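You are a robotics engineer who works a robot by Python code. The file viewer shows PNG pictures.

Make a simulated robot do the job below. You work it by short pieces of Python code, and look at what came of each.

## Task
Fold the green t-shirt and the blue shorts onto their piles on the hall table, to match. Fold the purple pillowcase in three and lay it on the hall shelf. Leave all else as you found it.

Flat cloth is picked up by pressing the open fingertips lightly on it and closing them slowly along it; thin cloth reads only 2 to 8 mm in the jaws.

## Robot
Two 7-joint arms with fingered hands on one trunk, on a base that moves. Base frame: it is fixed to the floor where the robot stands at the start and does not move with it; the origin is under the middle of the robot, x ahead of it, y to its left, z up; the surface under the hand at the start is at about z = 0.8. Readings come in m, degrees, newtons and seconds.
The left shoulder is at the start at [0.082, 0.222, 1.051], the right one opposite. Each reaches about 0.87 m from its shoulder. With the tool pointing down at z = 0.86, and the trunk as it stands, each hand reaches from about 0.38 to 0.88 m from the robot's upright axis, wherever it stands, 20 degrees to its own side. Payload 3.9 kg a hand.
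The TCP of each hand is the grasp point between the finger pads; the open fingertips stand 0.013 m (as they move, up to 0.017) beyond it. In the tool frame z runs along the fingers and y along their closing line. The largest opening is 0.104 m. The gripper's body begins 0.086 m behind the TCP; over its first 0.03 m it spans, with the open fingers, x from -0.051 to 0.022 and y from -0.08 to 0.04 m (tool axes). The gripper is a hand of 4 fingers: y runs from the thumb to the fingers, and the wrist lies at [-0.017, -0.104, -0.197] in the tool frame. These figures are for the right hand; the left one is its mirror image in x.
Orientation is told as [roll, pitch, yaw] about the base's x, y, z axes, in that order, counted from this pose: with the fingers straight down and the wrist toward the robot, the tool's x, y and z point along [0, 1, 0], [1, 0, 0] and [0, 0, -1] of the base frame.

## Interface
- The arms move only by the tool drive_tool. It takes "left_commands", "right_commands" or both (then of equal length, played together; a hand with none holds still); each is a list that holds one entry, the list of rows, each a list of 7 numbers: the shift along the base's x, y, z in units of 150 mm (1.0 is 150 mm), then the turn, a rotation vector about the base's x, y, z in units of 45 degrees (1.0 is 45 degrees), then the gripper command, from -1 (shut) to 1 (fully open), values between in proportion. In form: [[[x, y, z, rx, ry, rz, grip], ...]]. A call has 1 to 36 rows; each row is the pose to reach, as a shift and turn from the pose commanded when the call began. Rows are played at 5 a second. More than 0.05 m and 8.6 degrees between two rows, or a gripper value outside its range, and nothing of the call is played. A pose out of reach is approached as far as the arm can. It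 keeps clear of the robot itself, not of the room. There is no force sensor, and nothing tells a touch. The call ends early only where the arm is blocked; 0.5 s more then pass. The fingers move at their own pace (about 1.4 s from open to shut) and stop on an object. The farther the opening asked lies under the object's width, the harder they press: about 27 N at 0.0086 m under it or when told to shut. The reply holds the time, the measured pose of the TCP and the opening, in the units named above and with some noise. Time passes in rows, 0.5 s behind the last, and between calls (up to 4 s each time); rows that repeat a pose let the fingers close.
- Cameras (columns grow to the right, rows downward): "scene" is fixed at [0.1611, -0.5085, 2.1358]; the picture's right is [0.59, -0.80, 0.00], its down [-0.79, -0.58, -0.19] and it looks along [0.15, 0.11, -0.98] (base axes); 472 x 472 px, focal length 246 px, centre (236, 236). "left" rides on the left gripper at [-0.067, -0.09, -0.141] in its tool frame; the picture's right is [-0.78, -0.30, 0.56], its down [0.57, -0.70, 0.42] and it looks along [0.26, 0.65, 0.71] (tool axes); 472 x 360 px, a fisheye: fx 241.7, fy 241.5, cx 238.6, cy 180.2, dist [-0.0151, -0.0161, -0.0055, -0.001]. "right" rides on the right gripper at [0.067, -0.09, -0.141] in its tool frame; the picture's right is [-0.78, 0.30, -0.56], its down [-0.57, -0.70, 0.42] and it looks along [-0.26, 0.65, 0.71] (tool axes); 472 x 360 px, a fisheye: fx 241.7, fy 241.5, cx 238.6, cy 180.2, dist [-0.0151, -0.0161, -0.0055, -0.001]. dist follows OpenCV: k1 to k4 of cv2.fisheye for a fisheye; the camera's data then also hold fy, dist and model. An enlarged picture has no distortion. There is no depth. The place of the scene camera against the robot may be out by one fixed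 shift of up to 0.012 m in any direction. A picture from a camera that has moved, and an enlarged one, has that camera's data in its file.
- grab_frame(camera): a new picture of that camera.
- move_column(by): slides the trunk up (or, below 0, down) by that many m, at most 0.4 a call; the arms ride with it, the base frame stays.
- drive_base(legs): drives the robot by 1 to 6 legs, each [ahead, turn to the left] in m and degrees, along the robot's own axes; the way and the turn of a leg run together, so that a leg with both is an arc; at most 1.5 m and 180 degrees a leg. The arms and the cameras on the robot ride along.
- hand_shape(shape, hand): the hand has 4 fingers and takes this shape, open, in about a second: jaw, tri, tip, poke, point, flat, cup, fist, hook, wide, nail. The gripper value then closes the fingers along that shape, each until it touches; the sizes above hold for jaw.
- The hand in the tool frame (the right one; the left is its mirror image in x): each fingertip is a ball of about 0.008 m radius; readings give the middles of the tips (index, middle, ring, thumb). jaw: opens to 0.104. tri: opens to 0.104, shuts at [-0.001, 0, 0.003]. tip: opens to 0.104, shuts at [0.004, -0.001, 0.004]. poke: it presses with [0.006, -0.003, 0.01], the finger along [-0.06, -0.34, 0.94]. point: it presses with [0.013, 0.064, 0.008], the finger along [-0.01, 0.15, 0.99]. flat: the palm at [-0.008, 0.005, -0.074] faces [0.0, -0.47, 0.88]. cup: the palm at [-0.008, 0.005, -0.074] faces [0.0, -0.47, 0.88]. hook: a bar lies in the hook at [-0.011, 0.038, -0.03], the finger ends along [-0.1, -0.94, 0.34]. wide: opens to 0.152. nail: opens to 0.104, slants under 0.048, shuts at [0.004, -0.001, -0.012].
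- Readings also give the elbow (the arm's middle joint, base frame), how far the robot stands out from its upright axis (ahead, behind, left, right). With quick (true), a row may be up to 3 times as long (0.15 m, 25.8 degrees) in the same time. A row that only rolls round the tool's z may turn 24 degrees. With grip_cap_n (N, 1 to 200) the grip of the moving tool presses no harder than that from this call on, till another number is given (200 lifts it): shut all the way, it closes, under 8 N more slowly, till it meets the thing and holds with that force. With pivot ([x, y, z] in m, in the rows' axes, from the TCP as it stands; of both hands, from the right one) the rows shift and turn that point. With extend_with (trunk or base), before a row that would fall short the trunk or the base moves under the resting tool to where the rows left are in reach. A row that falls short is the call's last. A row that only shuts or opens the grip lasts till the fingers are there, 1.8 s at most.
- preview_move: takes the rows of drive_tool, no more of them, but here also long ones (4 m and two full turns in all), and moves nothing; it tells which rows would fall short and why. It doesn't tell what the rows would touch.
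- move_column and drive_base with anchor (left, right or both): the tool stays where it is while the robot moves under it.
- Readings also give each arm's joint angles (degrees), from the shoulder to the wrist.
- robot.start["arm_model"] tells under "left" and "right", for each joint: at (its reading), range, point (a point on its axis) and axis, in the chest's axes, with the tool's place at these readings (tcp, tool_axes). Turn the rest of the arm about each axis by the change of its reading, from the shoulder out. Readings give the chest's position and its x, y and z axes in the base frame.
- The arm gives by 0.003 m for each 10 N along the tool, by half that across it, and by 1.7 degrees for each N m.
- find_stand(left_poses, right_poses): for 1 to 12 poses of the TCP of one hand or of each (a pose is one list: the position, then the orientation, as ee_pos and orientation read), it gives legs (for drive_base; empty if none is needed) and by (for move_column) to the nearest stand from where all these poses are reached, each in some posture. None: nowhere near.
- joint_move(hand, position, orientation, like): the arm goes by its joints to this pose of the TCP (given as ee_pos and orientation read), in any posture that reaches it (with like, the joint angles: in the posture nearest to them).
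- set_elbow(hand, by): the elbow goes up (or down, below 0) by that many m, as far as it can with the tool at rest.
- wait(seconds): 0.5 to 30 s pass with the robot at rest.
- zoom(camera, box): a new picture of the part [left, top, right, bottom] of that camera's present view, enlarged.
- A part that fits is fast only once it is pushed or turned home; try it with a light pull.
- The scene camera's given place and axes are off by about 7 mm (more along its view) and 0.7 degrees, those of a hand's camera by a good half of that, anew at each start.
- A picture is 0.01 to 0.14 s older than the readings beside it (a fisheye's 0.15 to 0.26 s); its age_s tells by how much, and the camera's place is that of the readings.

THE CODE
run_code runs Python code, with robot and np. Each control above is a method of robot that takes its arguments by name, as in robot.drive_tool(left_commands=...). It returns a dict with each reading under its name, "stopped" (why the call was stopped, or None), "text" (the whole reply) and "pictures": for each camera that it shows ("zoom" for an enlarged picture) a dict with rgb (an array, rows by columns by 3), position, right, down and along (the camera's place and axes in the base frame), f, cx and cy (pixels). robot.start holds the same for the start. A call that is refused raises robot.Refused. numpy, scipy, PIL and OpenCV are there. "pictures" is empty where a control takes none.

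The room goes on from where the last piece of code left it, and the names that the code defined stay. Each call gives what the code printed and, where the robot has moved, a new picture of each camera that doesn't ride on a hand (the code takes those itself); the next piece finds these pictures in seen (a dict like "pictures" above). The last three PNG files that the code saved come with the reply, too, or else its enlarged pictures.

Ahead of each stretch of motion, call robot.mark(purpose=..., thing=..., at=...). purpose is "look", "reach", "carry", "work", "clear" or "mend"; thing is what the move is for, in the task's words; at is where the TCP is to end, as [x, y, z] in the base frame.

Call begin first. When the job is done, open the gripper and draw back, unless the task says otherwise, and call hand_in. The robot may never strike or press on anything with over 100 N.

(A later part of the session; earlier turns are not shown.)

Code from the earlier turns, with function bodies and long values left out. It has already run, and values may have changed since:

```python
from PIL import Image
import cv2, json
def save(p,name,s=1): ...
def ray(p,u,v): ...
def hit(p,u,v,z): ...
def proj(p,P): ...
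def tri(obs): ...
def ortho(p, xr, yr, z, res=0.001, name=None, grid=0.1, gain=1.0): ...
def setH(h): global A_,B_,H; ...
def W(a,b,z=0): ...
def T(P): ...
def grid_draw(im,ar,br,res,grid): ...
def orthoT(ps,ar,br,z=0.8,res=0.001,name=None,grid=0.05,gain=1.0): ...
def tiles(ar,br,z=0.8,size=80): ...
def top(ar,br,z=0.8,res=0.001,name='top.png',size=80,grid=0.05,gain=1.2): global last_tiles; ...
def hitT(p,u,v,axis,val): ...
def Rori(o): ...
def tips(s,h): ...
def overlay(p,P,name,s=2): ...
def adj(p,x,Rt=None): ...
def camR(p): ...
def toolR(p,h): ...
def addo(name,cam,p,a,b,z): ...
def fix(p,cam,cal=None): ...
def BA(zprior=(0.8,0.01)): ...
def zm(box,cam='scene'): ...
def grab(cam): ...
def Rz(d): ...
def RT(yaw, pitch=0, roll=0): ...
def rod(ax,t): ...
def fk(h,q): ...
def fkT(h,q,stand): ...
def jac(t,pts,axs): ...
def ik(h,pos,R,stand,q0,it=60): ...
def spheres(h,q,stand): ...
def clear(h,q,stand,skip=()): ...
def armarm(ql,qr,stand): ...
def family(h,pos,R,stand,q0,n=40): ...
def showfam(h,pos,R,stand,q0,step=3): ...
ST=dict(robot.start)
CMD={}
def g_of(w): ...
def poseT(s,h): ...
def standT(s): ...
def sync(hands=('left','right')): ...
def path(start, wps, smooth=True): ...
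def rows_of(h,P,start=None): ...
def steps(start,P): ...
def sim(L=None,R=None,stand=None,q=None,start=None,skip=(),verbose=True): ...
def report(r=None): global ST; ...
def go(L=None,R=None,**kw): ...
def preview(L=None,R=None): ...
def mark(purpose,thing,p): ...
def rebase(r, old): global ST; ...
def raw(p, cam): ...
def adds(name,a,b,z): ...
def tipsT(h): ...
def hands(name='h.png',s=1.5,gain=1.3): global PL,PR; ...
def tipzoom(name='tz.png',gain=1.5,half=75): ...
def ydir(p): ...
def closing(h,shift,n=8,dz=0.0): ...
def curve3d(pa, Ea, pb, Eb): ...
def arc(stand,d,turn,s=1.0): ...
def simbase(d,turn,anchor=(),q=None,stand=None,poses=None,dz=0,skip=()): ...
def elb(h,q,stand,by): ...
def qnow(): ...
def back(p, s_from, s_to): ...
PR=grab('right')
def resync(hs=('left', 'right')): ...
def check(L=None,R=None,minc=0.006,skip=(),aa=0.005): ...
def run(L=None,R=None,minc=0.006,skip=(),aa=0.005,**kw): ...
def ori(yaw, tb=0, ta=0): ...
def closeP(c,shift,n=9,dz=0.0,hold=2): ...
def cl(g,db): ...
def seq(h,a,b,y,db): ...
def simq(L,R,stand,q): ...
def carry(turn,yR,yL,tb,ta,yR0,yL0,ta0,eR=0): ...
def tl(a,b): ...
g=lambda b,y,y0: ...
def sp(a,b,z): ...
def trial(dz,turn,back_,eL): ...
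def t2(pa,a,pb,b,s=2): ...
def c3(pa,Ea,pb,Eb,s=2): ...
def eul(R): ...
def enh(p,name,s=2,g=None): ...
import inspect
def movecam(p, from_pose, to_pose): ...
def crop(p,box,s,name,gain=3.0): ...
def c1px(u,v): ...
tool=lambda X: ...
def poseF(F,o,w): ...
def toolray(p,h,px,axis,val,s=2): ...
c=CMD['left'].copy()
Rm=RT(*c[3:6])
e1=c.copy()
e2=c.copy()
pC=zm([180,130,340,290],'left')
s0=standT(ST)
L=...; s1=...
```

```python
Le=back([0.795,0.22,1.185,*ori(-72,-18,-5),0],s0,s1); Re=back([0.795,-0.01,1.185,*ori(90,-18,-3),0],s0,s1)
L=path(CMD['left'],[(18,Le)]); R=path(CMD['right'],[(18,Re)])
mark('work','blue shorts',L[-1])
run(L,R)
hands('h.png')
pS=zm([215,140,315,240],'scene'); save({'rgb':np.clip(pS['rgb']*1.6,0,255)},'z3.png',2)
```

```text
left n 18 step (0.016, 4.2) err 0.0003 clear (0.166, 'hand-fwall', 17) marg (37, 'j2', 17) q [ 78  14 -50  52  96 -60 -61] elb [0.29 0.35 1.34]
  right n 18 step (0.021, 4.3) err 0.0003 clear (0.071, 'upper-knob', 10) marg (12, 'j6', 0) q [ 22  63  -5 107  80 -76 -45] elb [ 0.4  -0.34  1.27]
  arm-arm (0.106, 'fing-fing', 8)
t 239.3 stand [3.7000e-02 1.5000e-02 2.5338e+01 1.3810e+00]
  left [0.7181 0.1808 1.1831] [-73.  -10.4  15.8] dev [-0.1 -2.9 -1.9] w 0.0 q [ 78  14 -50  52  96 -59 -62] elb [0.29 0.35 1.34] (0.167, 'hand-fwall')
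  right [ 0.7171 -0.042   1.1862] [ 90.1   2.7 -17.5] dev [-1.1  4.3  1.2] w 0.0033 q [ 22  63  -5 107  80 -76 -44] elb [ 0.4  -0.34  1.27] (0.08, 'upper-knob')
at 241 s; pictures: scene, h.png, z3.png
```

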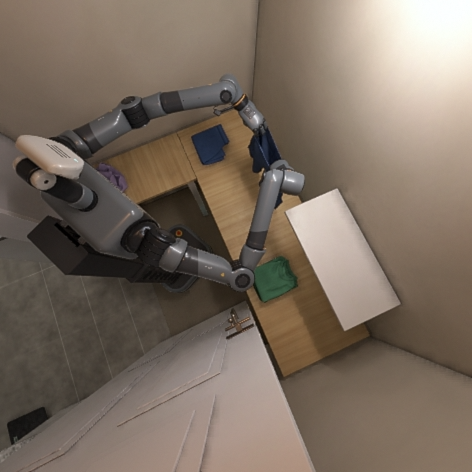

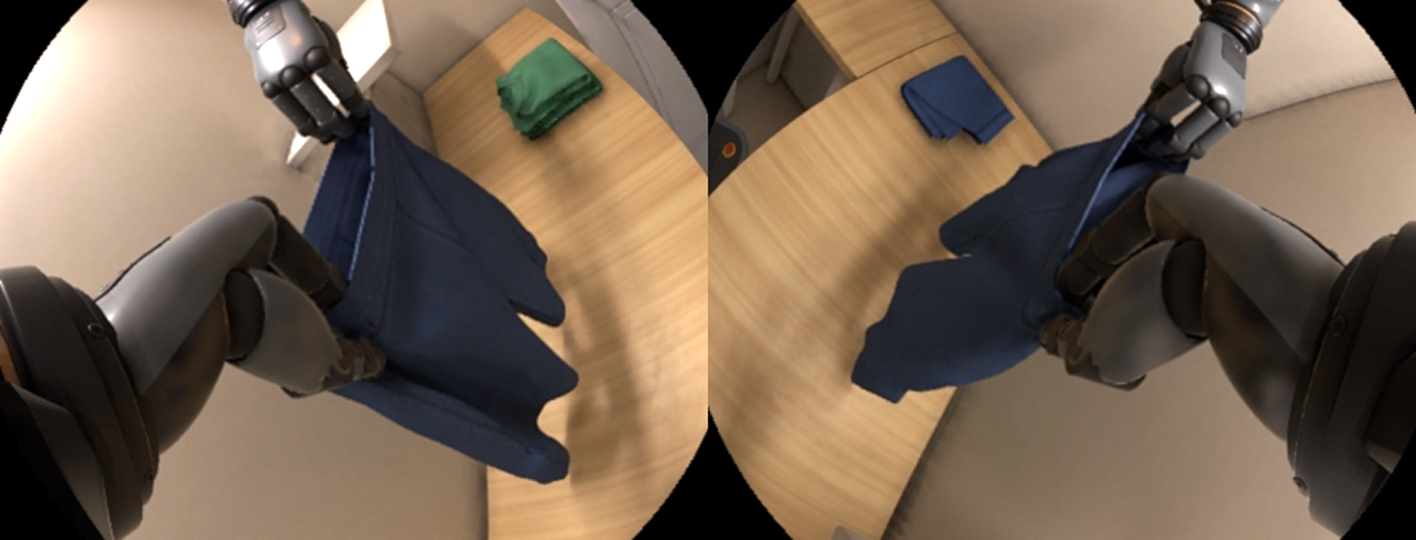

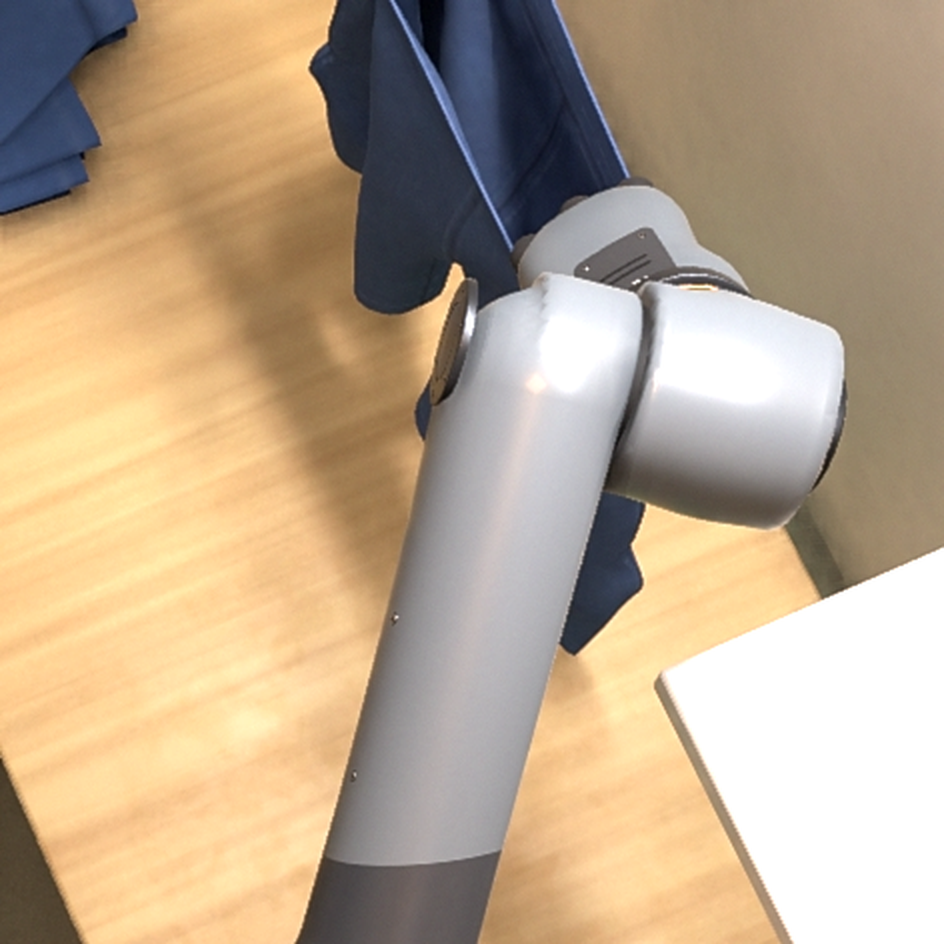

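```python
for nm,a,b in [('L inner',(577,380),(941,237)),('R inner',(563,312),(905,268)),('L outer',(567,460),(1025,167)),('crotch',(510,302),(970,257)),('R outer',(546,258),(853,378)),('Rout2',(540,248),(893,402))]:
    print(nm,tl(a,b))
print(ST['stands out'])
```

```text
L inner (array([0.713, 0.151, 0.868]), 0.002)
R inner (array([0.701, 0.069, 0.885]), 0.0023)
L outer (array([0.705, 0.247, 0.987]), 0.0097)
crotch (array([0.725, 0.082, 0.989]), 0.0015)
R outer (array([ 0.737, -0.075,  0.796]), 0.0072)
Rout2 (array([ 0.756, -0.072,  0.848]), 0.0361)
[0.724, 0.235, 0.288, 0.548]
at 241 s; pictures: none, as the robot has not moved
```

```python
mark('carry','blue shorts',[0.795,0.105,1.185])
old=standT(ST); r=robot.drive_base(legs=[[0.085,0]]); rebase(r,old)
print(CMD,standT(ST))
La=CMD['left'].copy(); Ra=CMD['right'].copy()
yl,yr=-72,90
L=path(La,[(3,[0.79,0.217,1.125,*ori(yl,-22,-5),0]),(8,[0.63,0.217,0.972,*ori(yl,-32,-5),0]),(9,[0.468,0.217,0.832,*ori(yl,-46,-5),0])])
R=path(Ra,[(3,[0.79,-0.007,1.125,*ori(yr,-22,-3),0]),(8,[0.63,-0.007,0.972,*ori(yr,-32,-3),0]),(9,[0.468,-0.007,0.832,*ori(yr,-46,2),0])])
q=sim(L,R,skip=('heaps',))
print(preview(L,R))
```

```text
t 243.4 stand [ 0.121  0.052 25.372  1.381]
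  left [0.7996 0.2184 1.1798] [-72.9 -10.4  15.6] dev [-2.2 -2.5 -5.7] w 0.0 q [ 78  14 -50  52  96 -59 -62] elb [0.37 0.39 1.34] (0.084, 'hand-fwall')
  right [ 0.8003 -0.005   1.1824] [ 90.3   2.9 -17.3] dev [-1.7  4.2 -3.1] w 0.0029 q [ 22  63  -5 107  80 -76 -44] elb [ 0.48 -0.3   1.27] (0.08, 'hand-fwall')
{'left': array([  0.80187685,   0.22085299,   1.1855    , -72.58837874,
       -10.2543448 ,  15.67359942,   0.        ]), 'right': array([ 8.02014530e-01, -9.14696532e-03,  1.18550000e+00,  9.00342970e+01,
        3.00000000e+00, -1.80000000e+01,  0.00000000e+00])} (np.float64(0.12100522208584842), np.float64(0.05185119311987428), np.float64(25.371962647947615), np.float64(1.3814))
  left n 20 step (0.032, 2.1) err 0.0002 clear (0.037, 'cam-side', 19) marg (38, 'j2', 0) q [ 11  44 -75 100  46   8 -65] elb [0.07 0.47 1.16]
  right n 20 step (0.032, 2.2) err 0.0002 clear (0.044, 'wrist-shelf', 6) marg (13, 'j4', 10) q [-49  21 -28 111   0   0 -60] elb [ 0.11 -0.27  1.19]
  arm-arm (0.129, 'fing-fing', 2)
every row is in reach
left fingertips at the last pose, as now bent (base frame): [[0.501, -0.043, 0.826], [0.515, -0.044, 0.837], [0.526, -0.04, 0.852], [0.51, -0.033, 0.829]]
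right fingertips at the last pose, as now bent (base frame): [[0.4, -0.219, 0.827], [0.41, -0.226, 0.842], [0.416, -0.238, 0.857], [0.396, -0.229, 0.836]]
None
at 244 s; pictures: scene
```

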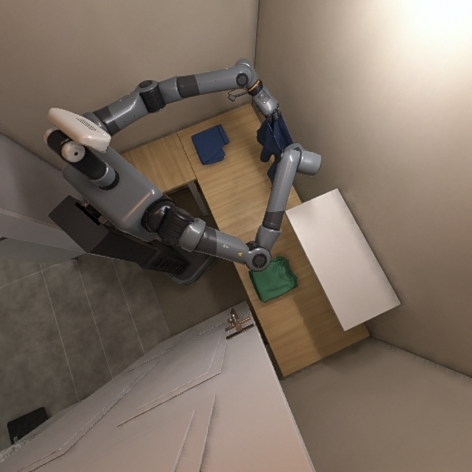

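```python
L=path(La,[(3,[0.792,0.217,1.128,*ori(yl,-22,-5),0]),(8,[0.63,0.217,0.975,*ori(yl,-32,-5),0]),(9,[0.468,0.217,0.837,*ori(yl,-46,-5),0])])
R=path(Ra,[(3,[0.792,-0.007,1.128,*ori(yr,-22,-3),0]),(8,[0.63,-0.007,0.975,*ori(yr,-32,-3),0]),(9,[0.468,-0.007,0.837,*ori(yr,-46,2),0])])
mark('work','blue shorts',L[-1])
run(L,R,skip=('heaps',))
hands('h.png')
top((0.38,0.92),(-0.25,0.45),z=0.805,res=0.0008,name='top.png',size=90,gain=1.6)
```

```text
left n 20 step (0.032, 2.1) err 0.0002 clear (0.042, 'cam-side', 19) marg (38, 'j2', 0) q [ 10  44 -74 101  45   7 -64] elb [0.07 0.47 1.16]
  right n 20 step (0.032, 2.2) err 0.0002 clear (0.046, 'wrist-shelf', 6) marg (13, 'j4', 10) q [-50  22 -28 112   0   0 -60] elb [ 0.11 -0.28  1.19]
  arm-arm (0.129, 'fing-fing', 2)
t 249.6 stand [ 0.113  0.05  25.366  1.381]
  left [0.4588 0.2116 0.8363] [-77.5 -17.5  43.6] dev [-9.2 -5.4 -0.7] w 0.0 q [ 11  44 -74 100  45   7 -65] elb [0.06 0.47 1.15] (0.039, 'cam-side')
  right [ 0.4594 -0.0049  0.8406] [ 90.4  -2.3 -45.7] dev [-8.6  2.1  3.6] w 0.0029 q [-50  22 -28 112  -1   0 -59] elb [ 0.1  -0.28  1.19] (0.105, 'cam-table')
at 250 s; pictures: scene, h.png, top.png
```

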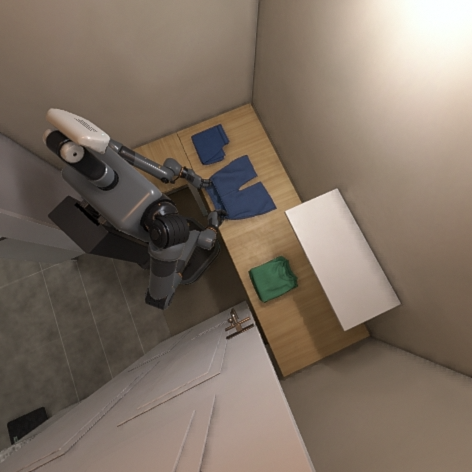

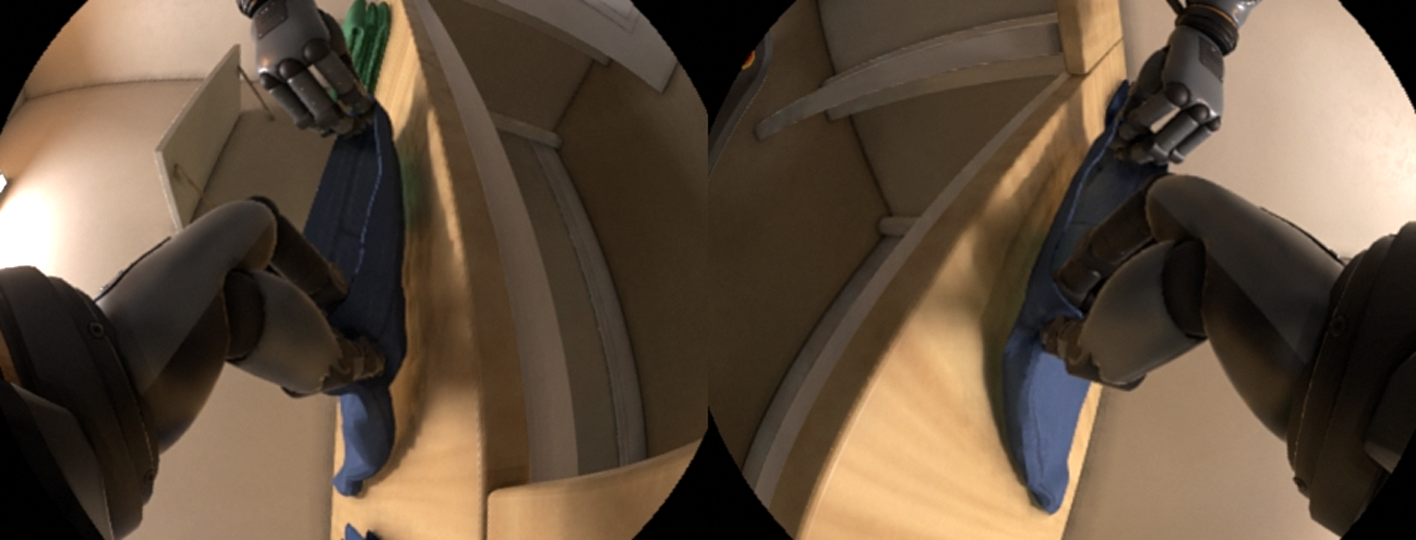

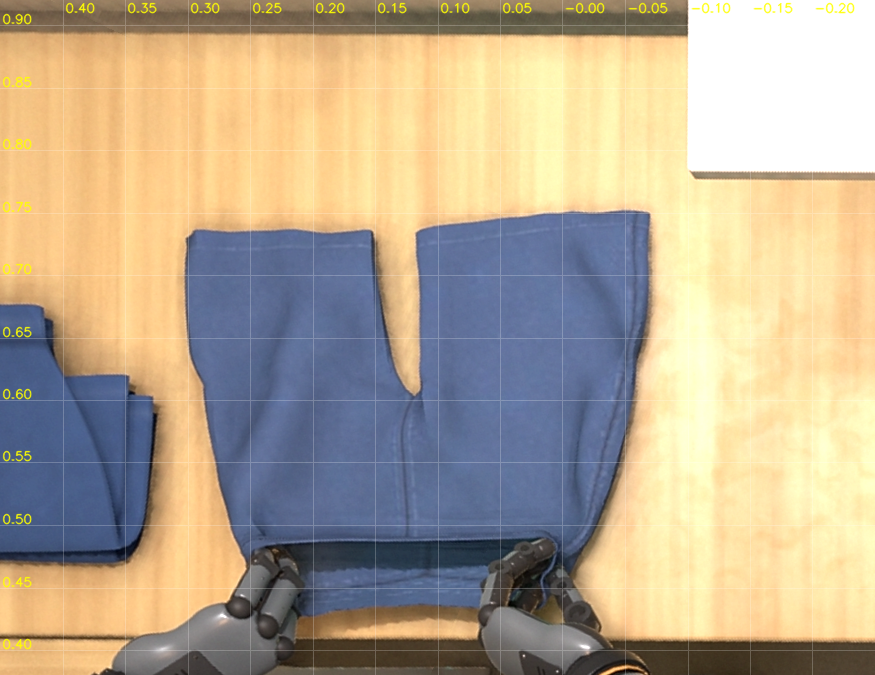

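```python
resync_keep=dict(CMD)
CMD['left'][:2]+=[-0.008,-0.002]; CMD['right'][:2]+=[-0.008,-0.002]
print(CMD)
La=CMD['left'].copy(); Ra=CMD['right'].copy()
L=path(La,[(4,[0.457,0.226,0.829,*ori(yl,-48,-5),0.026]),(5,[0.418,0.226,0.848,*ori(yl,-46,-5),0.03]),(4,[0.40,0.226,0.90,*ori(-62,-32,-5),0.035])])
R=path(Ra,[(4,[0.457,-0.020,0.827,*ori(yr,-48,2),0.026]),(5,[0.418,-0.020,0.846,*ori(yr,-46,2),0.03]),(4,[0.42,-0.02,0.91,*ori(78,-32,2),0.035])])
q=sim(L,R,skip=('heaps',)); preview(L,R)
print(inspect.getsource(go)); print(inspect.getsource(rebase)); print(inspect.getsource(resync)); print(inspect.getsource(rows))
```

```text
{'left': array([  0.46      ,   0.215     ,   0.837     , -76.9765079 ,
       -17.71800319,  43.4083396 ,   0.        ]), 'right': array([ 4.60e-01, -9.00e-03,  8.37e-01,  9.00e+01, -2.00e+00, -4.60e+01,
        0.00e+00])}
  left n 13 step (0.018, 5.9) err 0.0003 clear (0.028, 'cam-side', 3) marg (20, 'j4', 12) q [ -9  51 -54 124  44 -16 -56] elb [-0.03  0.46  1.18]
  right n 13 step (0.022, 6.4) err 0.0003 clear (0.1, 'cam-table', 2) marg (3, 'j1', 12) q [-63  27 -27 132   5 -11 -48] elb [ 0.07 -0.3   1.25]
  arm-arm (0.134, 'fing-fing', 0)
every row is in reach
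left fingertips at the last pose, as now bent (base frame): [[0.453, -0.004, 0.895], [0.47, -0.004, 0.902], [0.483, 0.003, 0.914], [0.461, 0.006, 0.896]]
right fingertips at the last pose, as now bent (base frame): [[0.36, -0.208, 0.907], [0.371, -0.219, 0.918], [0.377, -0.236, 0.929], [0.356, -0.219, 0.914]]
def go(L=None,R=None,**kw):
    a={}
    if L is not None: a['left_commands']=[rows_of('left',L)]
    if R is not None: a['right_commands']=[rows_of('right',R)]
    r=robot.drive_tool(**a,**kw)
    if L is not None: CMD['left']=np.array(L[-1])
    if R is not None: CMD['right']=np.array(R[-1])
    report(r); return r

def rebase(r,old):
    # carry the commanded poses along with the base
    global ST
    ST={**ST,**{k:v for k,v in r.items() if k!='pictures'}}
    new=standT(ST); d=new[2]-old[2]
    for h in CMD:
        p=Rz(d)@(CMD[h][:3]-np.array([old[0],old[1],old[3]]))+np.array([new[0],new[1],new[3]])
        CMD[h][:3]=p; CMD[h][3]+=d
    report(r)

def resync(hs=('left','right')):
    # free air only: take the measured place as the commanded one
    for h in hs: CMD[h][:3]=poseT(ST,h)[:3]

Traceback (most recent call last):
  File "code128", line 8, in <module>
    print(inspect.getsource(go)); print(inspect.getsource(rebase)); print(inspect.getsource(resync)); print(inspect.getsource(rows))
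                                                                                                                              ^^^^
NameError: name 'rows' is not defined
at 250 s; pictures: scene
```

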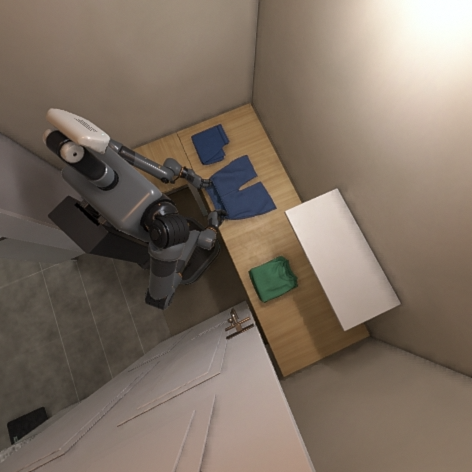

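```python
L=path(La,[(4,[0.457,0.226,0.829,*ori(yl,-48,-5),0.026]),(5,[0.418,0.226,0.848,*ori(yl,-46,-5),0.03]),(3,[0.41,0.23,0.885,*ori(-66,-36,-5),0.035])])
R=path(Ra,[(4,[0.457,-0.020,0.827,*ori(yr,-48,2),0.026]),(5,[0.418,-0.020,0.846,*ori(yr,-46,2),0.03]),(3,[0.42,-0.02,0.885,*ori(82,-35,2),0.035])])
mark('clear','blue shorts',L[-1])
run(L,R,skip=('heaps',))
hands('h.png')
top((0.38,0.80),(-0.12,0.36),z=0.805,res=0.0005,name='top.png',size=70,gain=1.6)
```

```text
left n 12 step (0.017, 5.5) err 0.0003 clear (0.028, 'cam-side', 3) marg (25, 'j4', 11) q [ -3  53 -61 119  46  -8 -60] elb [-0.01  0.48  1.18]
  right n 12 step (0.017, 6.4) err 0.0003 clear (0.1, 'cam-table', 2) marg (6, 'j1', 10) q [-60  27 -28 127   3  -7 -51] elb [ 0.08 -0.3   1.24]
  arm-arm (0.134, 'fing-fing', 0)
t 252.5 stand [ 0.113  0.05  25.366  1.381]
  left [0.4109 0.2275 0.8868] [-70.3 -18.7  32.2] dev [ 0.9 -2.5  1.8] w 0.0348 q [ -1  53 -63 118  45  -7 -58] elb [-0.    0.48  1.18] (0.08, 'cam-heaps')
  right [ 0.4188 -0.0155  0.8888] [ 83.4  -6.9 -34.1] dev [-1.2  4.5  3.8] w 0.0353 q [-60  27 -28 126   2  -8 -50] elb [ 0.08 -0.3   1.23] (0.145, 'upper-door')
at 253 s; pictures: scene, h.png, top.png
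```

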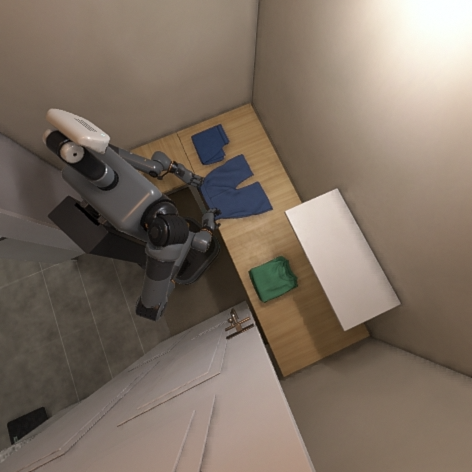

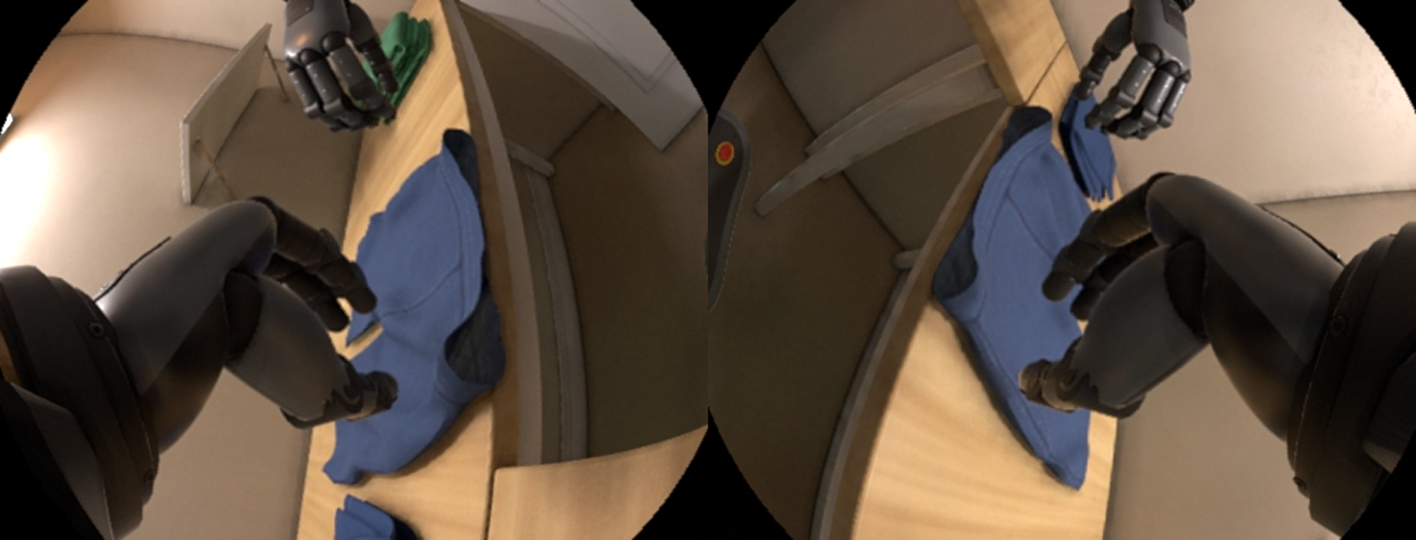

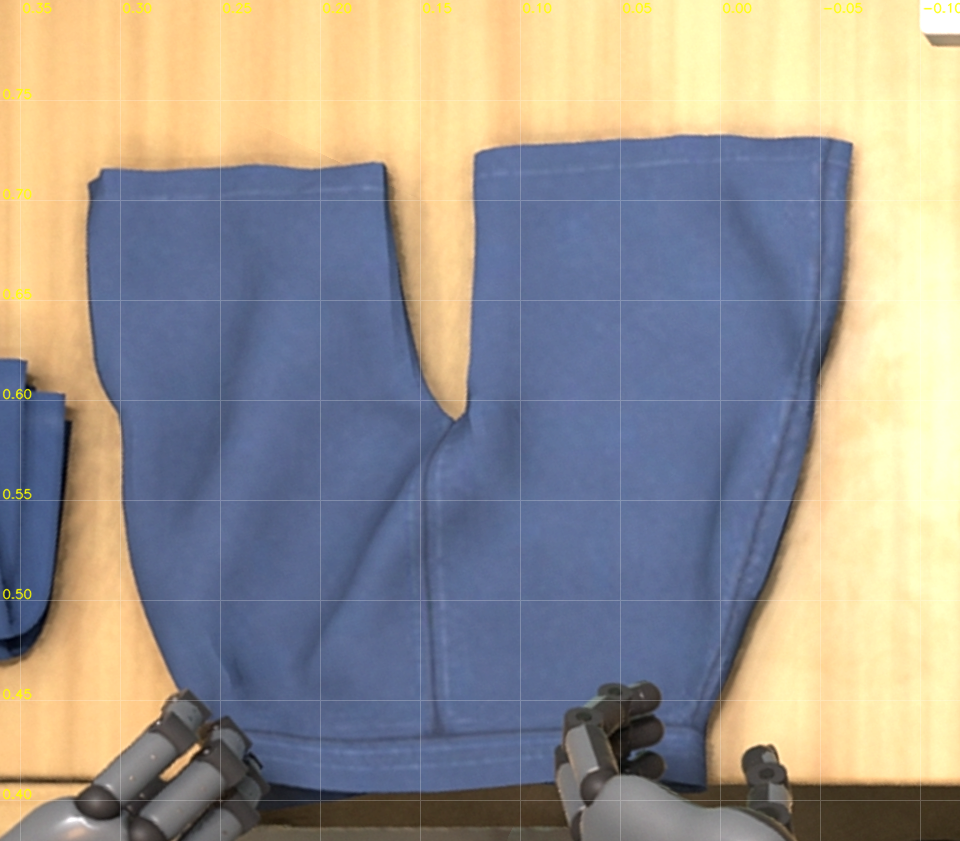

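```python
pC=zm([195,200,345,350],'left'); save({'rgb':np.clip(pC['rgb']*1.9,0,255)},'z1.png',2)
pD=zm([135,60,285,210],'right'); save({'rgb':np.clip(pD['rgb']*1.9,0,255)},'z2.png',2)
pS=zm([195,145,265,215],'scene'); save({'rgb':np.clip(pS['rgb']*1.9,0,255)},'z3.png',2)
```

```text
at 253 s; pictures: z1.png, z2.png, z3.png
```

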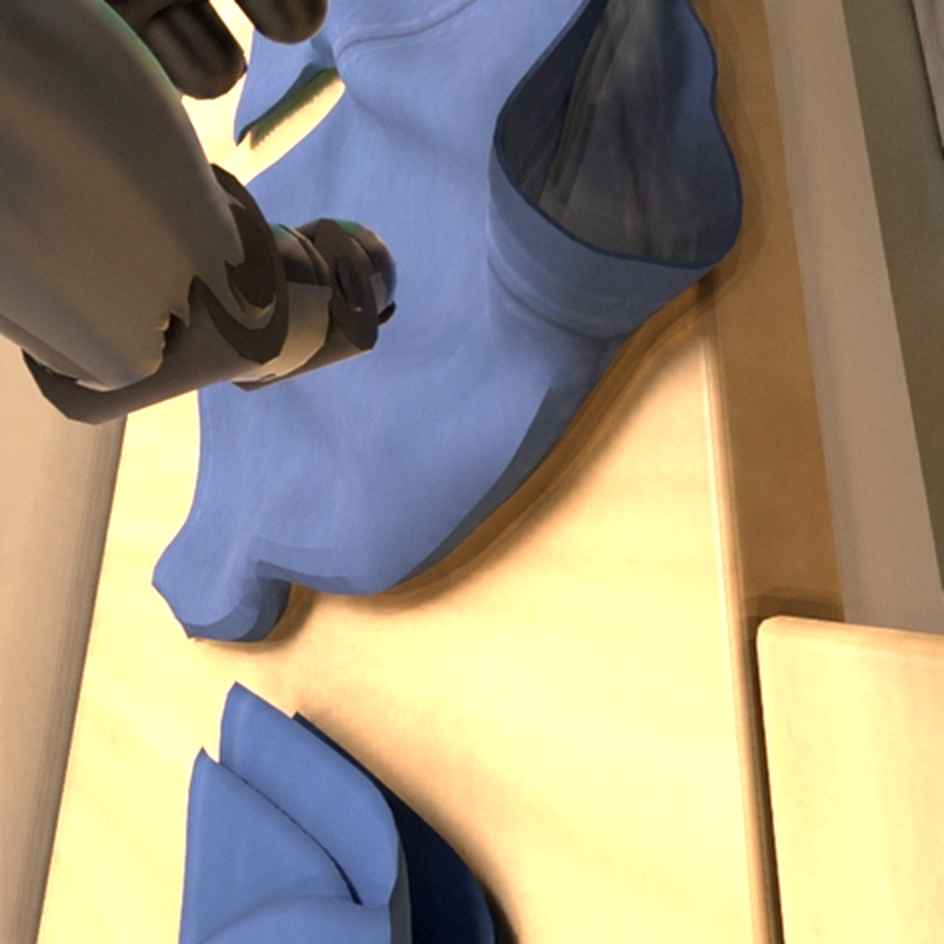

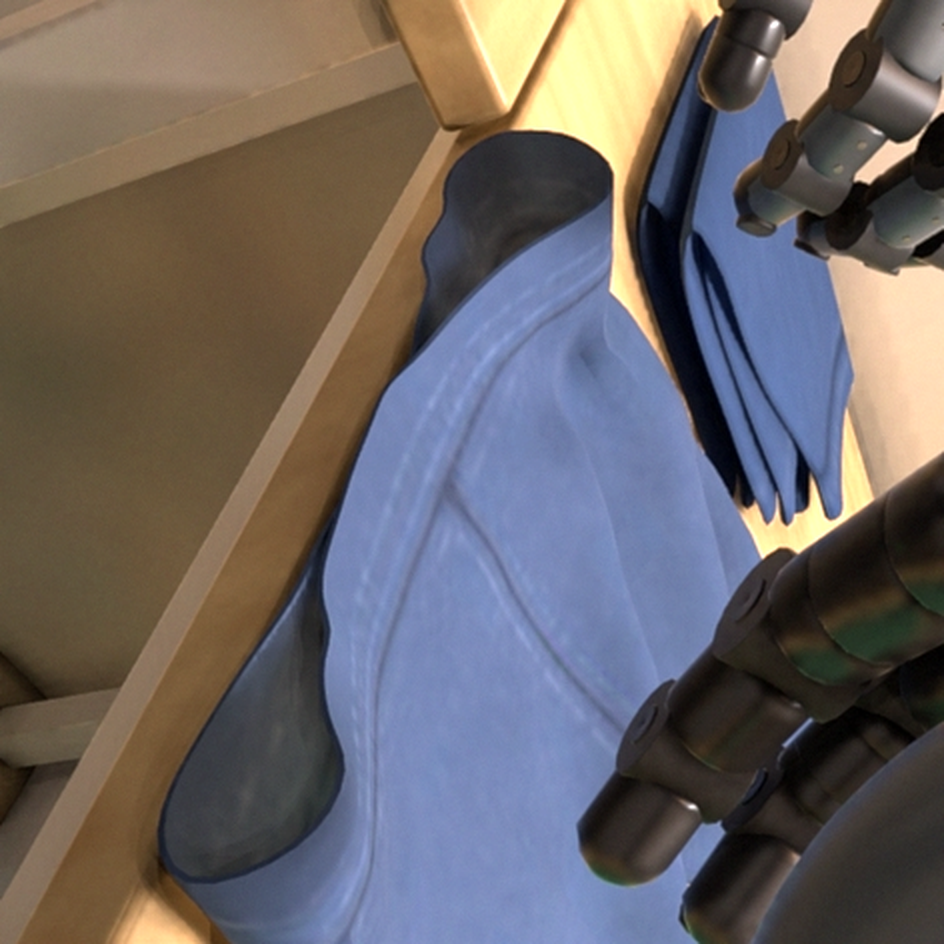

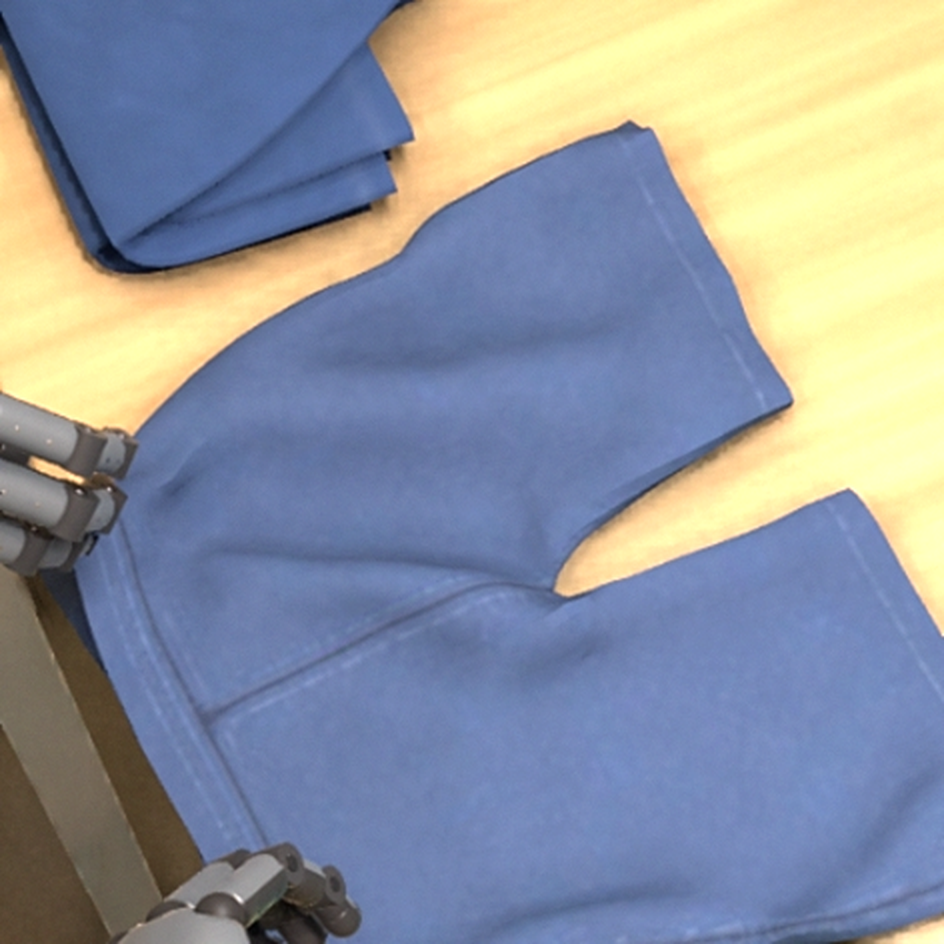

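```python
print('hem out low',t2(pC,(190,638),pS,(630,122)))
print('hem out top',t2(pC,(154,580),pS,(652,130)))
print('notch',t2(pC,(290,585),pS,(400,255)))
print('crotch',t2(pC,(340,75),pS,(560,595)))
print('R inner hem',t2(pC,(237,142),pS,(849,490)))
hem=c3(pC,[(200,395),(200,450),(190,515),(170,550),(154,580)],pS,[(652,130),(700,225),(735,290),(760,350),(792,402)])
print('waist loop')
wl=c3(pC,[(575,20),(520,85),(495,140),(520,195),(570,235),(630,258),(700,268),(738,235),(735,165),(716,110),(712,50)],pD,[(395,378),(450,320),(520,255),(580,220),(611,185),(590,148),(530,131),(470,150),(445,190),(425,250),(425,310),(415,350)])
pC2=zm([205,285,265,345],'left'); crop(pC2,(0,0,472,472),2,'c1.png')
```

```text
hem out low (array([0.71 , 0.317, 0.799]), 0.0011)
hem out top (array([0.713, 0.301, 0.815]), 0.0015)
notch (array([0.592, 0.296, 0.807]), 0.0023)
crotch (array([0.593, 0.131, 0.803]), 0.0012)
R inner hem (array([0.723, 0.121, 0.804]), 0.001)
[[0.717 0.233 0.806]
 [0.717 0.253 0.802]
 [0.716 0.276 0.803]
 [0.715 0.289 0.809]
 [0.713 0.299 0.814]] [0.    0.02  0.044 0.058 0.07 ]
waist loop
[[0.388 0.205 0.841]
 [0.41  0.208 0.838]
 [0.409 0.221 0.844]
 [0.408 0.23  0.84 ]
 [0.422 0.23  0.82 ]
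 [0.427 0.23  0.804]
 [0.398 0.239 0.811]
 [0.422 0.223 0.782]
 [0.41  0.213 0.791]
 [0.41  0.203 0.794]
 [0.401 0.195 0.801]] [0.    0.023 0.037 0.047 0.071 0.089 0.12  0.162 0.179 0.19  0.204]
at 253 s; pictures: c1.png
```

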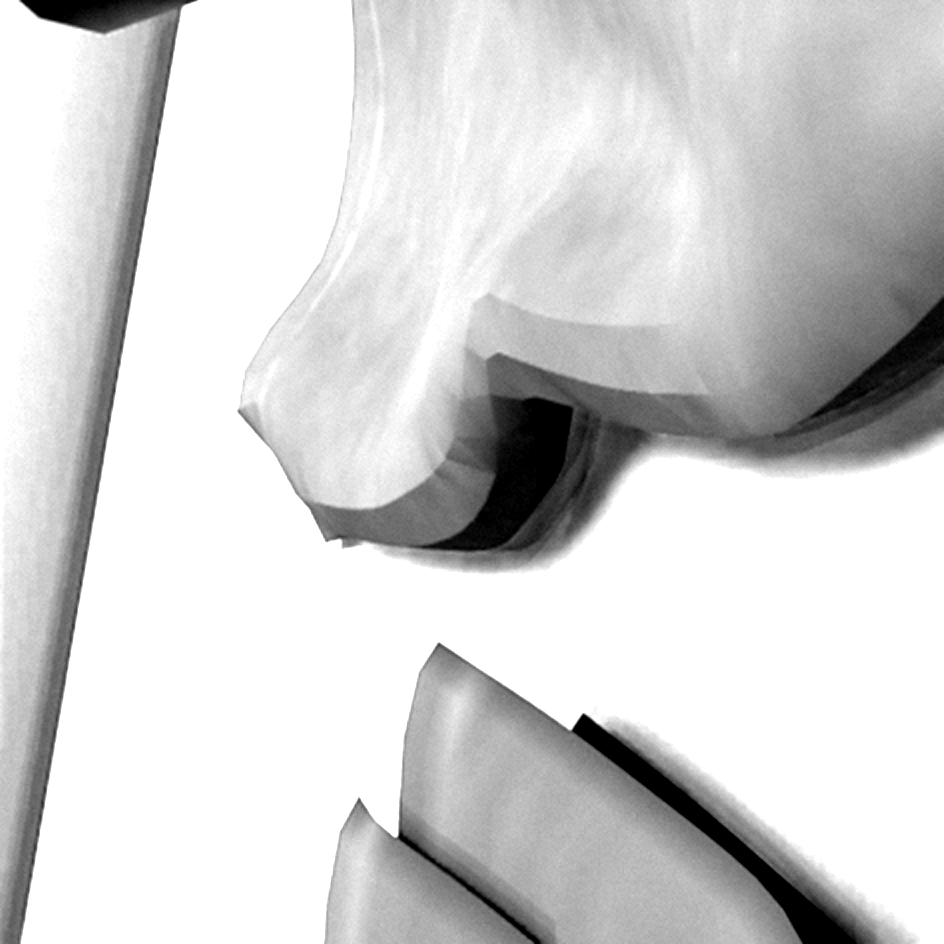

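```python
resync()
s0=standT(ST); dz=-0.16; s1=s0[:3]+(s0[3]+dz,)
gL=np.array([0.429,0.249,0.8125,-82,0,0,0.048]); gR=np.array([0.692,0.314,0.8125,82,0,0,0.038])
preL=gL+[0,0,0.06,0,0,0,0]; preR=gR+[0,0,0.05,0,0,0,0]
R=path(CMD['right'],[(8,[0.53,0.05,0.99,82,-4,-18,0.035]),(10,preR+[0,0,-dz,0,0,0,0])])
L=path(CMD['left'],[(12,preL),(6,preL)])
q=sim(L,R,skip=('heaps',)); 
q,sd=simbase(0,0,anchor=('left',),q=q,poses={'left':preL},dz=dz,skip=('heaps',))
def foldarc(p0,p1,h,n,o1,z1):
    out=[]
    for i in range(1,n+1):
        s=i/n; s=s*s*(3-2*s)*0.5+s*0.5; th=np.pi*s; u=(1-np.cos(th))/2
        p=np.array(p0,float); p[:2]=p0[:2]+(np.array(p1)-p0[:2])*u; p[2]=p0[2]+(z1-p0[2])*u+h*np.sin(th)
        p[3:6]=p0[3:6]+(np.array(o1)-p0[3:6])*s; p[6]=0; out.append(p)
    return np.array(out)
L1=np.vstack([path(preL,[(4,gL)]),closeP(gL,0.022)]); R1=np.vstack([path(preR,[(4,gR)]),closeP(gR,-0.017)])
q=sim(L1,R1,q=q,stand=sd,start={'left':preL,'right':preR},skip=('heaps','table','side'))
L2=foldarc(L1[-1],[0.432,0.032],0.07,20,ori(-82,0,24),0.835); R2=foldarc(R1[-1],[0.708,-0.003],0.115,20,ori(82,0,24),0.83)
q=sim(L2,R2,q=q,stand=sd,start={'left':L1[-1],'right':R1[-1]},skip=('heaps','table','side'))
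print(np.round(L1[-1],3),np.round(R1[-1],3))
```

```text
left n 18 step (0.004, 5.0) err 0.0003 clear (0.044, 'upper-lwall', 6) marg (24, 'j4', 2) q [ 35  49 -73 109  78 -47 -54] elb [0.15 0.52 1.22]
  right n 18 step (0.043, 2.8) err 0.0002 clear (0.039, 'upper-knob', 7) marg (3, 'j4', 5) q [ 42  23 -40  82  52 -63 -13] elb [ 0.5  -0.09  1.19]
  arm-arm (0.132, 'hand-fing', 10)
 base -> [ 0.113  0.05  25.366  1.221] err 0.0002 {'left': (0.012, 'upper-lwall', np.float64(1.0)), 'right': (0.134, 'upper-shelf', np.float64(0.07)), 'aa': (0.117, 'hand-cam')}
    left [ 43  61 -63 130  87 -57 -41] elb [0.15 0.56 1.13] tcp [0.429 0.249 0.872]
    right [ 42  23 -40  82  52 -63 -13] elb [ 0.5  -0.09  1.03] tcp [0.692 0.314 0.863]
  left n 15 step (0.021, 0.0) err 0.0002 clear (0.014, 'upper-lwall', 0) marg (15, 'j4', 0) q [ 40  54 -69 124  79 -53 -41] elb [0.16 0.54 1.09]
  right n 15 step (0.017, 0.0) err 0.0001 clear (0.164, 'hand-fwall', 0) marg (43, 'j2', 3) q [ 38  23 -41  80  51 -58 -16] elb [ 0.49 -0.1   1.02]
  arm-arm (0.114, 'hand-cam', 11)
  left n 20 step (0.019, 1.5) err 0.0003 clear (0.028, 'upper-lwall', 1) marg (12, 'j4', 6) q [ 59  12 -87 112  52 -77   3] elb [0.32 0.38 1.07]
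  right n 20 step (0.03, 1.5) err 0.0003 clear (0.02, 'wrist-bracket', 16) marg (31, 'j4', 11) q [ -1  43   3  97  97 -65 -63] elb [ 0.38 -0.29  1.  ]
  arm-arm (0.114, 'hand-cam', 0)
[  0.432   0.227   0.812 -82.      0.      0.      0.   ] [ 0.69   0.297  0.812 82.     0.     0.     0.   ]
at 253 s; pictures: none, as the robot has not moved
```

```python
for tb in(-12,-18):
    gL=np.array([0.429,0.249,0.8125,-82,0,0,0.048]); gR=np.array([0.692,0.314,0.8135,*ori(82,tb,0),0.038])
    preL=gL+[0,0,0.06,0,0,0,0]; preR=gR+[0,0,0.05,0,0,0,0]
    R=path(CMD['right'],[(7,[0.54,0.06,0.90,82,-4,-24,0.035]),(10,preR)])
    L=path(CMD['left'],[(17,preL)])
    q=sim(L,R,skip=('heaps',)); 
    L1=np.vstack([path(preL,[(4,gL)]),closeP(gL,0.022)]); R1=np.vstack([path(preR,[(4,gR)]),closeP(gR,-0.017)])
    q=sim(L1,R1,q=q,start={'left':preL,'right':preR},skip=('heaps','table','side'))
    L2=foldarc(L1[-1],[0.432,0.032],0.07,20,ori(-82,0,24),0.835); R2=foldarc(R1[-1],[0.708,-0.003],0.115,20,ori(82,tb,24),0.83)
    q=sim(L2,R2,q=q,start={'left':L1[-1],'right':R1[-1]},skip=('heaps','table','side'))
preview(np.vstack([L,L1[:5]]),np.vstack([R,R1[:5]]))
```

```text
left n 17 step (0.003, 3.6) err 0.0003 clear (0.045, 'upper-lwall', 9) marg (24, 'j4', 3) q [ 34  48 -73 108  78 -47 -54] elb [0.15 0.52 1.22]
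  right n 17 step (0.04, 2.1) err 0.0002 clear (0.133, 'upper-handle', 6) marg (7, 'j1', 0) q [ 29   2 -29  60  26 -44 -33] elb [ 0.41 -0.04  1.13]
  arm-arm (0.082, 'fing-cam', 13)
  left n 15 step (0.021, 0.0) err 0.0002 clear (0.054, 'upper-lwall', 0) marg (37, 'j4', 0) q [ 33  40 -76  97  76 -43 -58] elb [0.17 0.49 1.18]
  right n 15 step (0.017, 0.0) err 0.0002 clear (0.181, 'hand-fwall', 1) marg (23, 'j2', 2) q [ 29   2 -30  51  30 -36 -38] elb [ 0.41 -0.03  1.14]
  arm-arm (0.082, 'hand-cam', 12)
  left n 20 step (0.019, 1.5) err 0.0003 clear (0.074, 'upper-lwall', 3) marg (28, 'j2', 19) q [ 38   5 -92  87  36 -65 -11] elb [0.26 0.34 1.15]
  right n 20 step (0.03, 1.5) err 0.0000 clear (0.049, 'wrist-shelf', 15) marg (26, 'j2', 0) q [  0  27   2  74  93 -56 -96] elb [ 0.36 -0.23  1.12]
  arm-arm (0.083, 'hand-cam', 0)
  left n 17 step (0.003, 3.6) err 0.0003 clear (0.045, 'upper-lwall', 9) marg (24, 'j4', 3) q [ 34  48 -73 108  78 -47 -54] elb [0.15 0.52 1.22]
  right n 17 step (0.04, 2.1) err 0.0002 clear (0.133, 'upper-handle', 6) marg (7, 'j1', 0) q [ 25   1 -29  63  17 -40 -32] elb [ 0.4  -0.04  1.12]
  arm-arm (0.069, 'fing-cam', 13)
  left n 15 step (0.021, 0.0) err 0.0002 clear (0.054, 'upper-lwall', 0) marg (37, 'j4', 0) q [ 33  40 -76  97  76 -43 -58] elb [0.17 0.49 1.18]
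  right n 15 step (0.017, 0.0) err 0.0002 clear (0.19, 'hand-fwall', 0) marg (22, 'j2', 2) q [ 26   1 -30  54  21 -32 -35] elb [ 0.4  -0.04  1.13]
  arm-arm (0.068, 'hand-cam', 12)
  left n 20 step (0.019, 1.5) err 0.0003 clear (0.074, 'upper-lwall', 3) marg (28, 'j2', 19) q [ 38   5 -92  87  36 -65 -11] elb [0.26 0.34 1.15]
  right n 20 step (0.03, 1.5) err 0.0000 clear (0.059, 'wrist-shelf', 15) marg (25, 'j2', 0) q [  -3   29   -1   78   99  -48 -101] elb [ 0.34 -0.24  1.12]
  arm-arm (0.069, 'hand-cam', 0)
every row is in reach
left fingertips at the last pose, as now bent (base frame): [[0.476, -0.014, 0.807], [0.495, -0.022, 0.808], [0.514, -0.03, 0.812], [0.503, 0.03, 0.808]]
right fingertips at the last pose, as now bent (base frame): [[0.765, -0.042, 0.808], [0.78, -0.054, 0.814], [0.795, -0.065, 0.824], [0.741, -0.088, 0.809]]
at 253 s; pictures: scene
```

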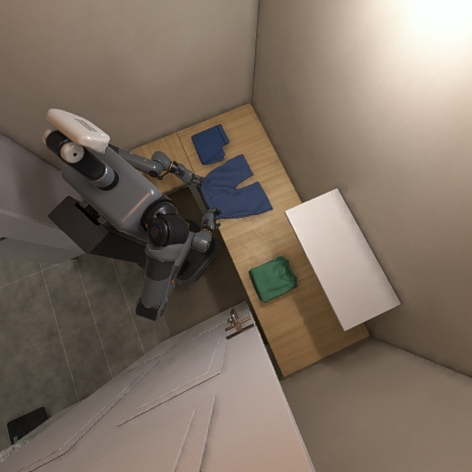

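```python
tb=-10
gR=np.array([0.692,0.314,0.8125,*ori(82,tb,0),0.038]); preR=gR+[0,0,0.04,0,0,0,0]
R=path(CMD['right'],[(7,[0.54,0.06,0.90,82,-4,-24,0.035]),(10,preR)])
L=path(CMD['left'],[(17,preL)])
mark('reach','blue shorts',gR)
run(L,R,skip=('heaps',))
hands('h.png')
top((0.38,0.80),(-0.12,0.40),z=0.805,res=0.0006,name='top.png',size=70,gain=1.6)
print(tipsT('left'),tipsT('right'))
```

```text
left n 17 step (0.003, 3.6) err 0.0003 clear (0.045, 'upper-lwall', 9) marg (24, 'j4', 3) q [ 34  48 -73 108  78 -47 -54] elb [0.15 0.52 1.22]
  right n 17 step (0.04, 2.0) err 0.0003 clear (0.133, 'upper-handle', 6) marg (7, 'j1', 0) q [ 31   2 -29  57  30 -43 -35] elb [ 0.42 -0.03  1.14]
  arm-arm (0.082, 'fing-cam', 13)
t 257.0 stand [ 0.113  0.05  25.361  1.381]
  left [0.4272 0.2495 0.8726] [-82.4  -0.1   0.4] dev [-1.8  0.5  0.1] w 0.0462 q [ 32  48 -71 108  77 -48 -56] elb [0.15 0.51 1.21] (0.055, 'upper-lwall')
  right [0.6902 0.3136 0.8518] [82.2 -1.8 -9.8] dev [-1.8 -0.4 -0.7] w 0.0377 q [ 34  10 -44  58  39 -37 -25] elb [ 0.45 -0.05  1.15] (0.152, 'cam-table')
[[0.4212 0.2179 0.8688]
 [0.4429 0.219  0.8694]
 [0.4624 0.223  0.8729]
 [0.4222 0.2811 0.8695]] [[0.6853 0.3409 0.8475]
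 [0.7055 0.3375 0.85  ]
 [0.7253 0.3363 0.858 ]
 [0.6882 0.2872 0.8485]]
at 257 s; pictures: scene, h.png, top.png
```

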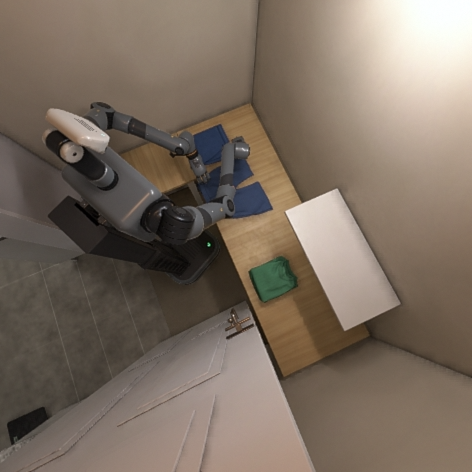

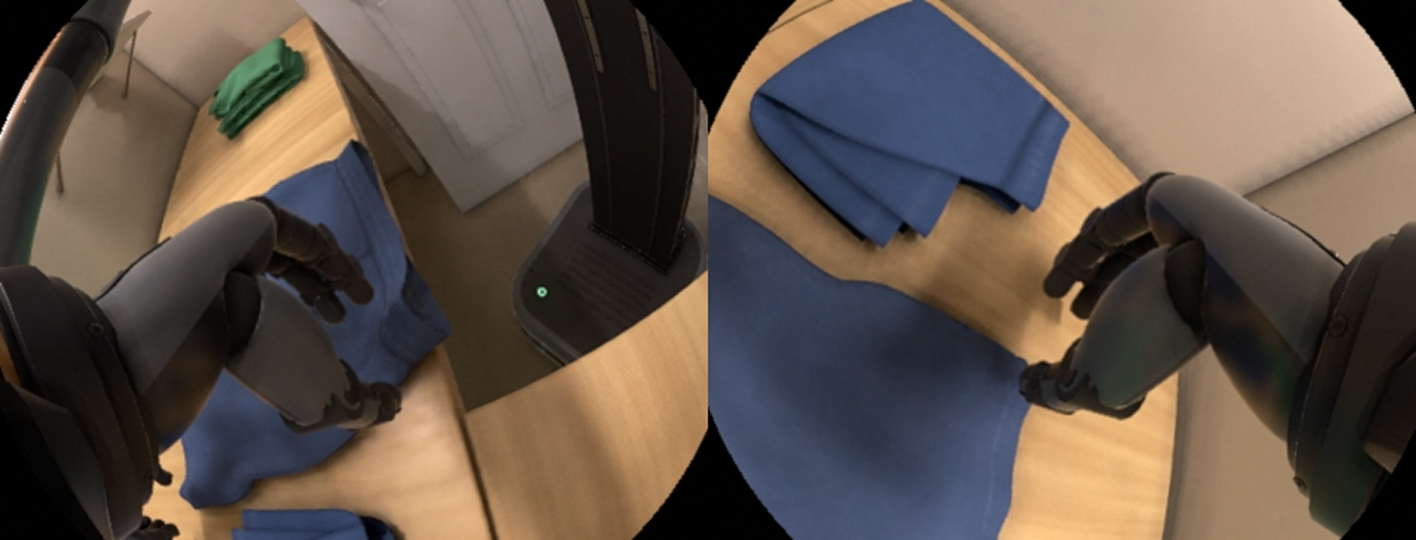

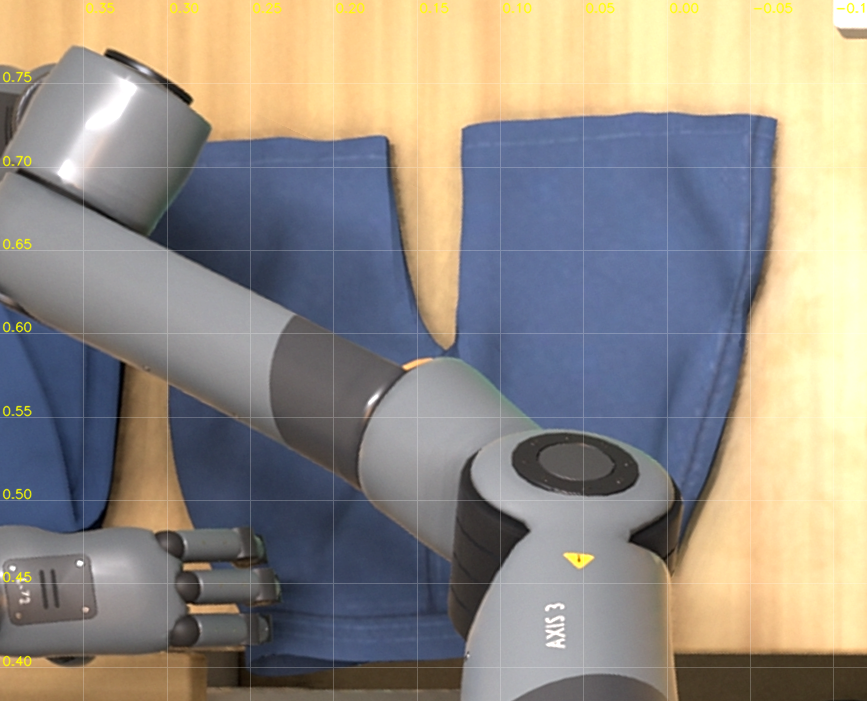

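```python
pE=zm([215,150,325,280],'left'); im=np.clip(pE['rgb']*2.2,0,255).astype(np.uint8); im=cv2.resize(im,None,fx=2,fy=2,interpolation=cv2.INTER_CUBIC)
for X in tipsT('left'):
    for z,col in((0.8,(255,0,0)),(0.84,(0,255,0))):
        u,v=proj(pE,np.array(W(X[0],X[1],z))); cv2.circle(im,(int(2*u),int(2*v)),6,col,-1)
Image.fromarray(im).save('z1.png')
orthoT(PR,(0.60,0.76),(0.22,0.38),z=0.806,res=0.0002,name='z2.png',grid=0.02,gain=2)
```

```text
at 257 s; pictures: z1.png, z2.png
```

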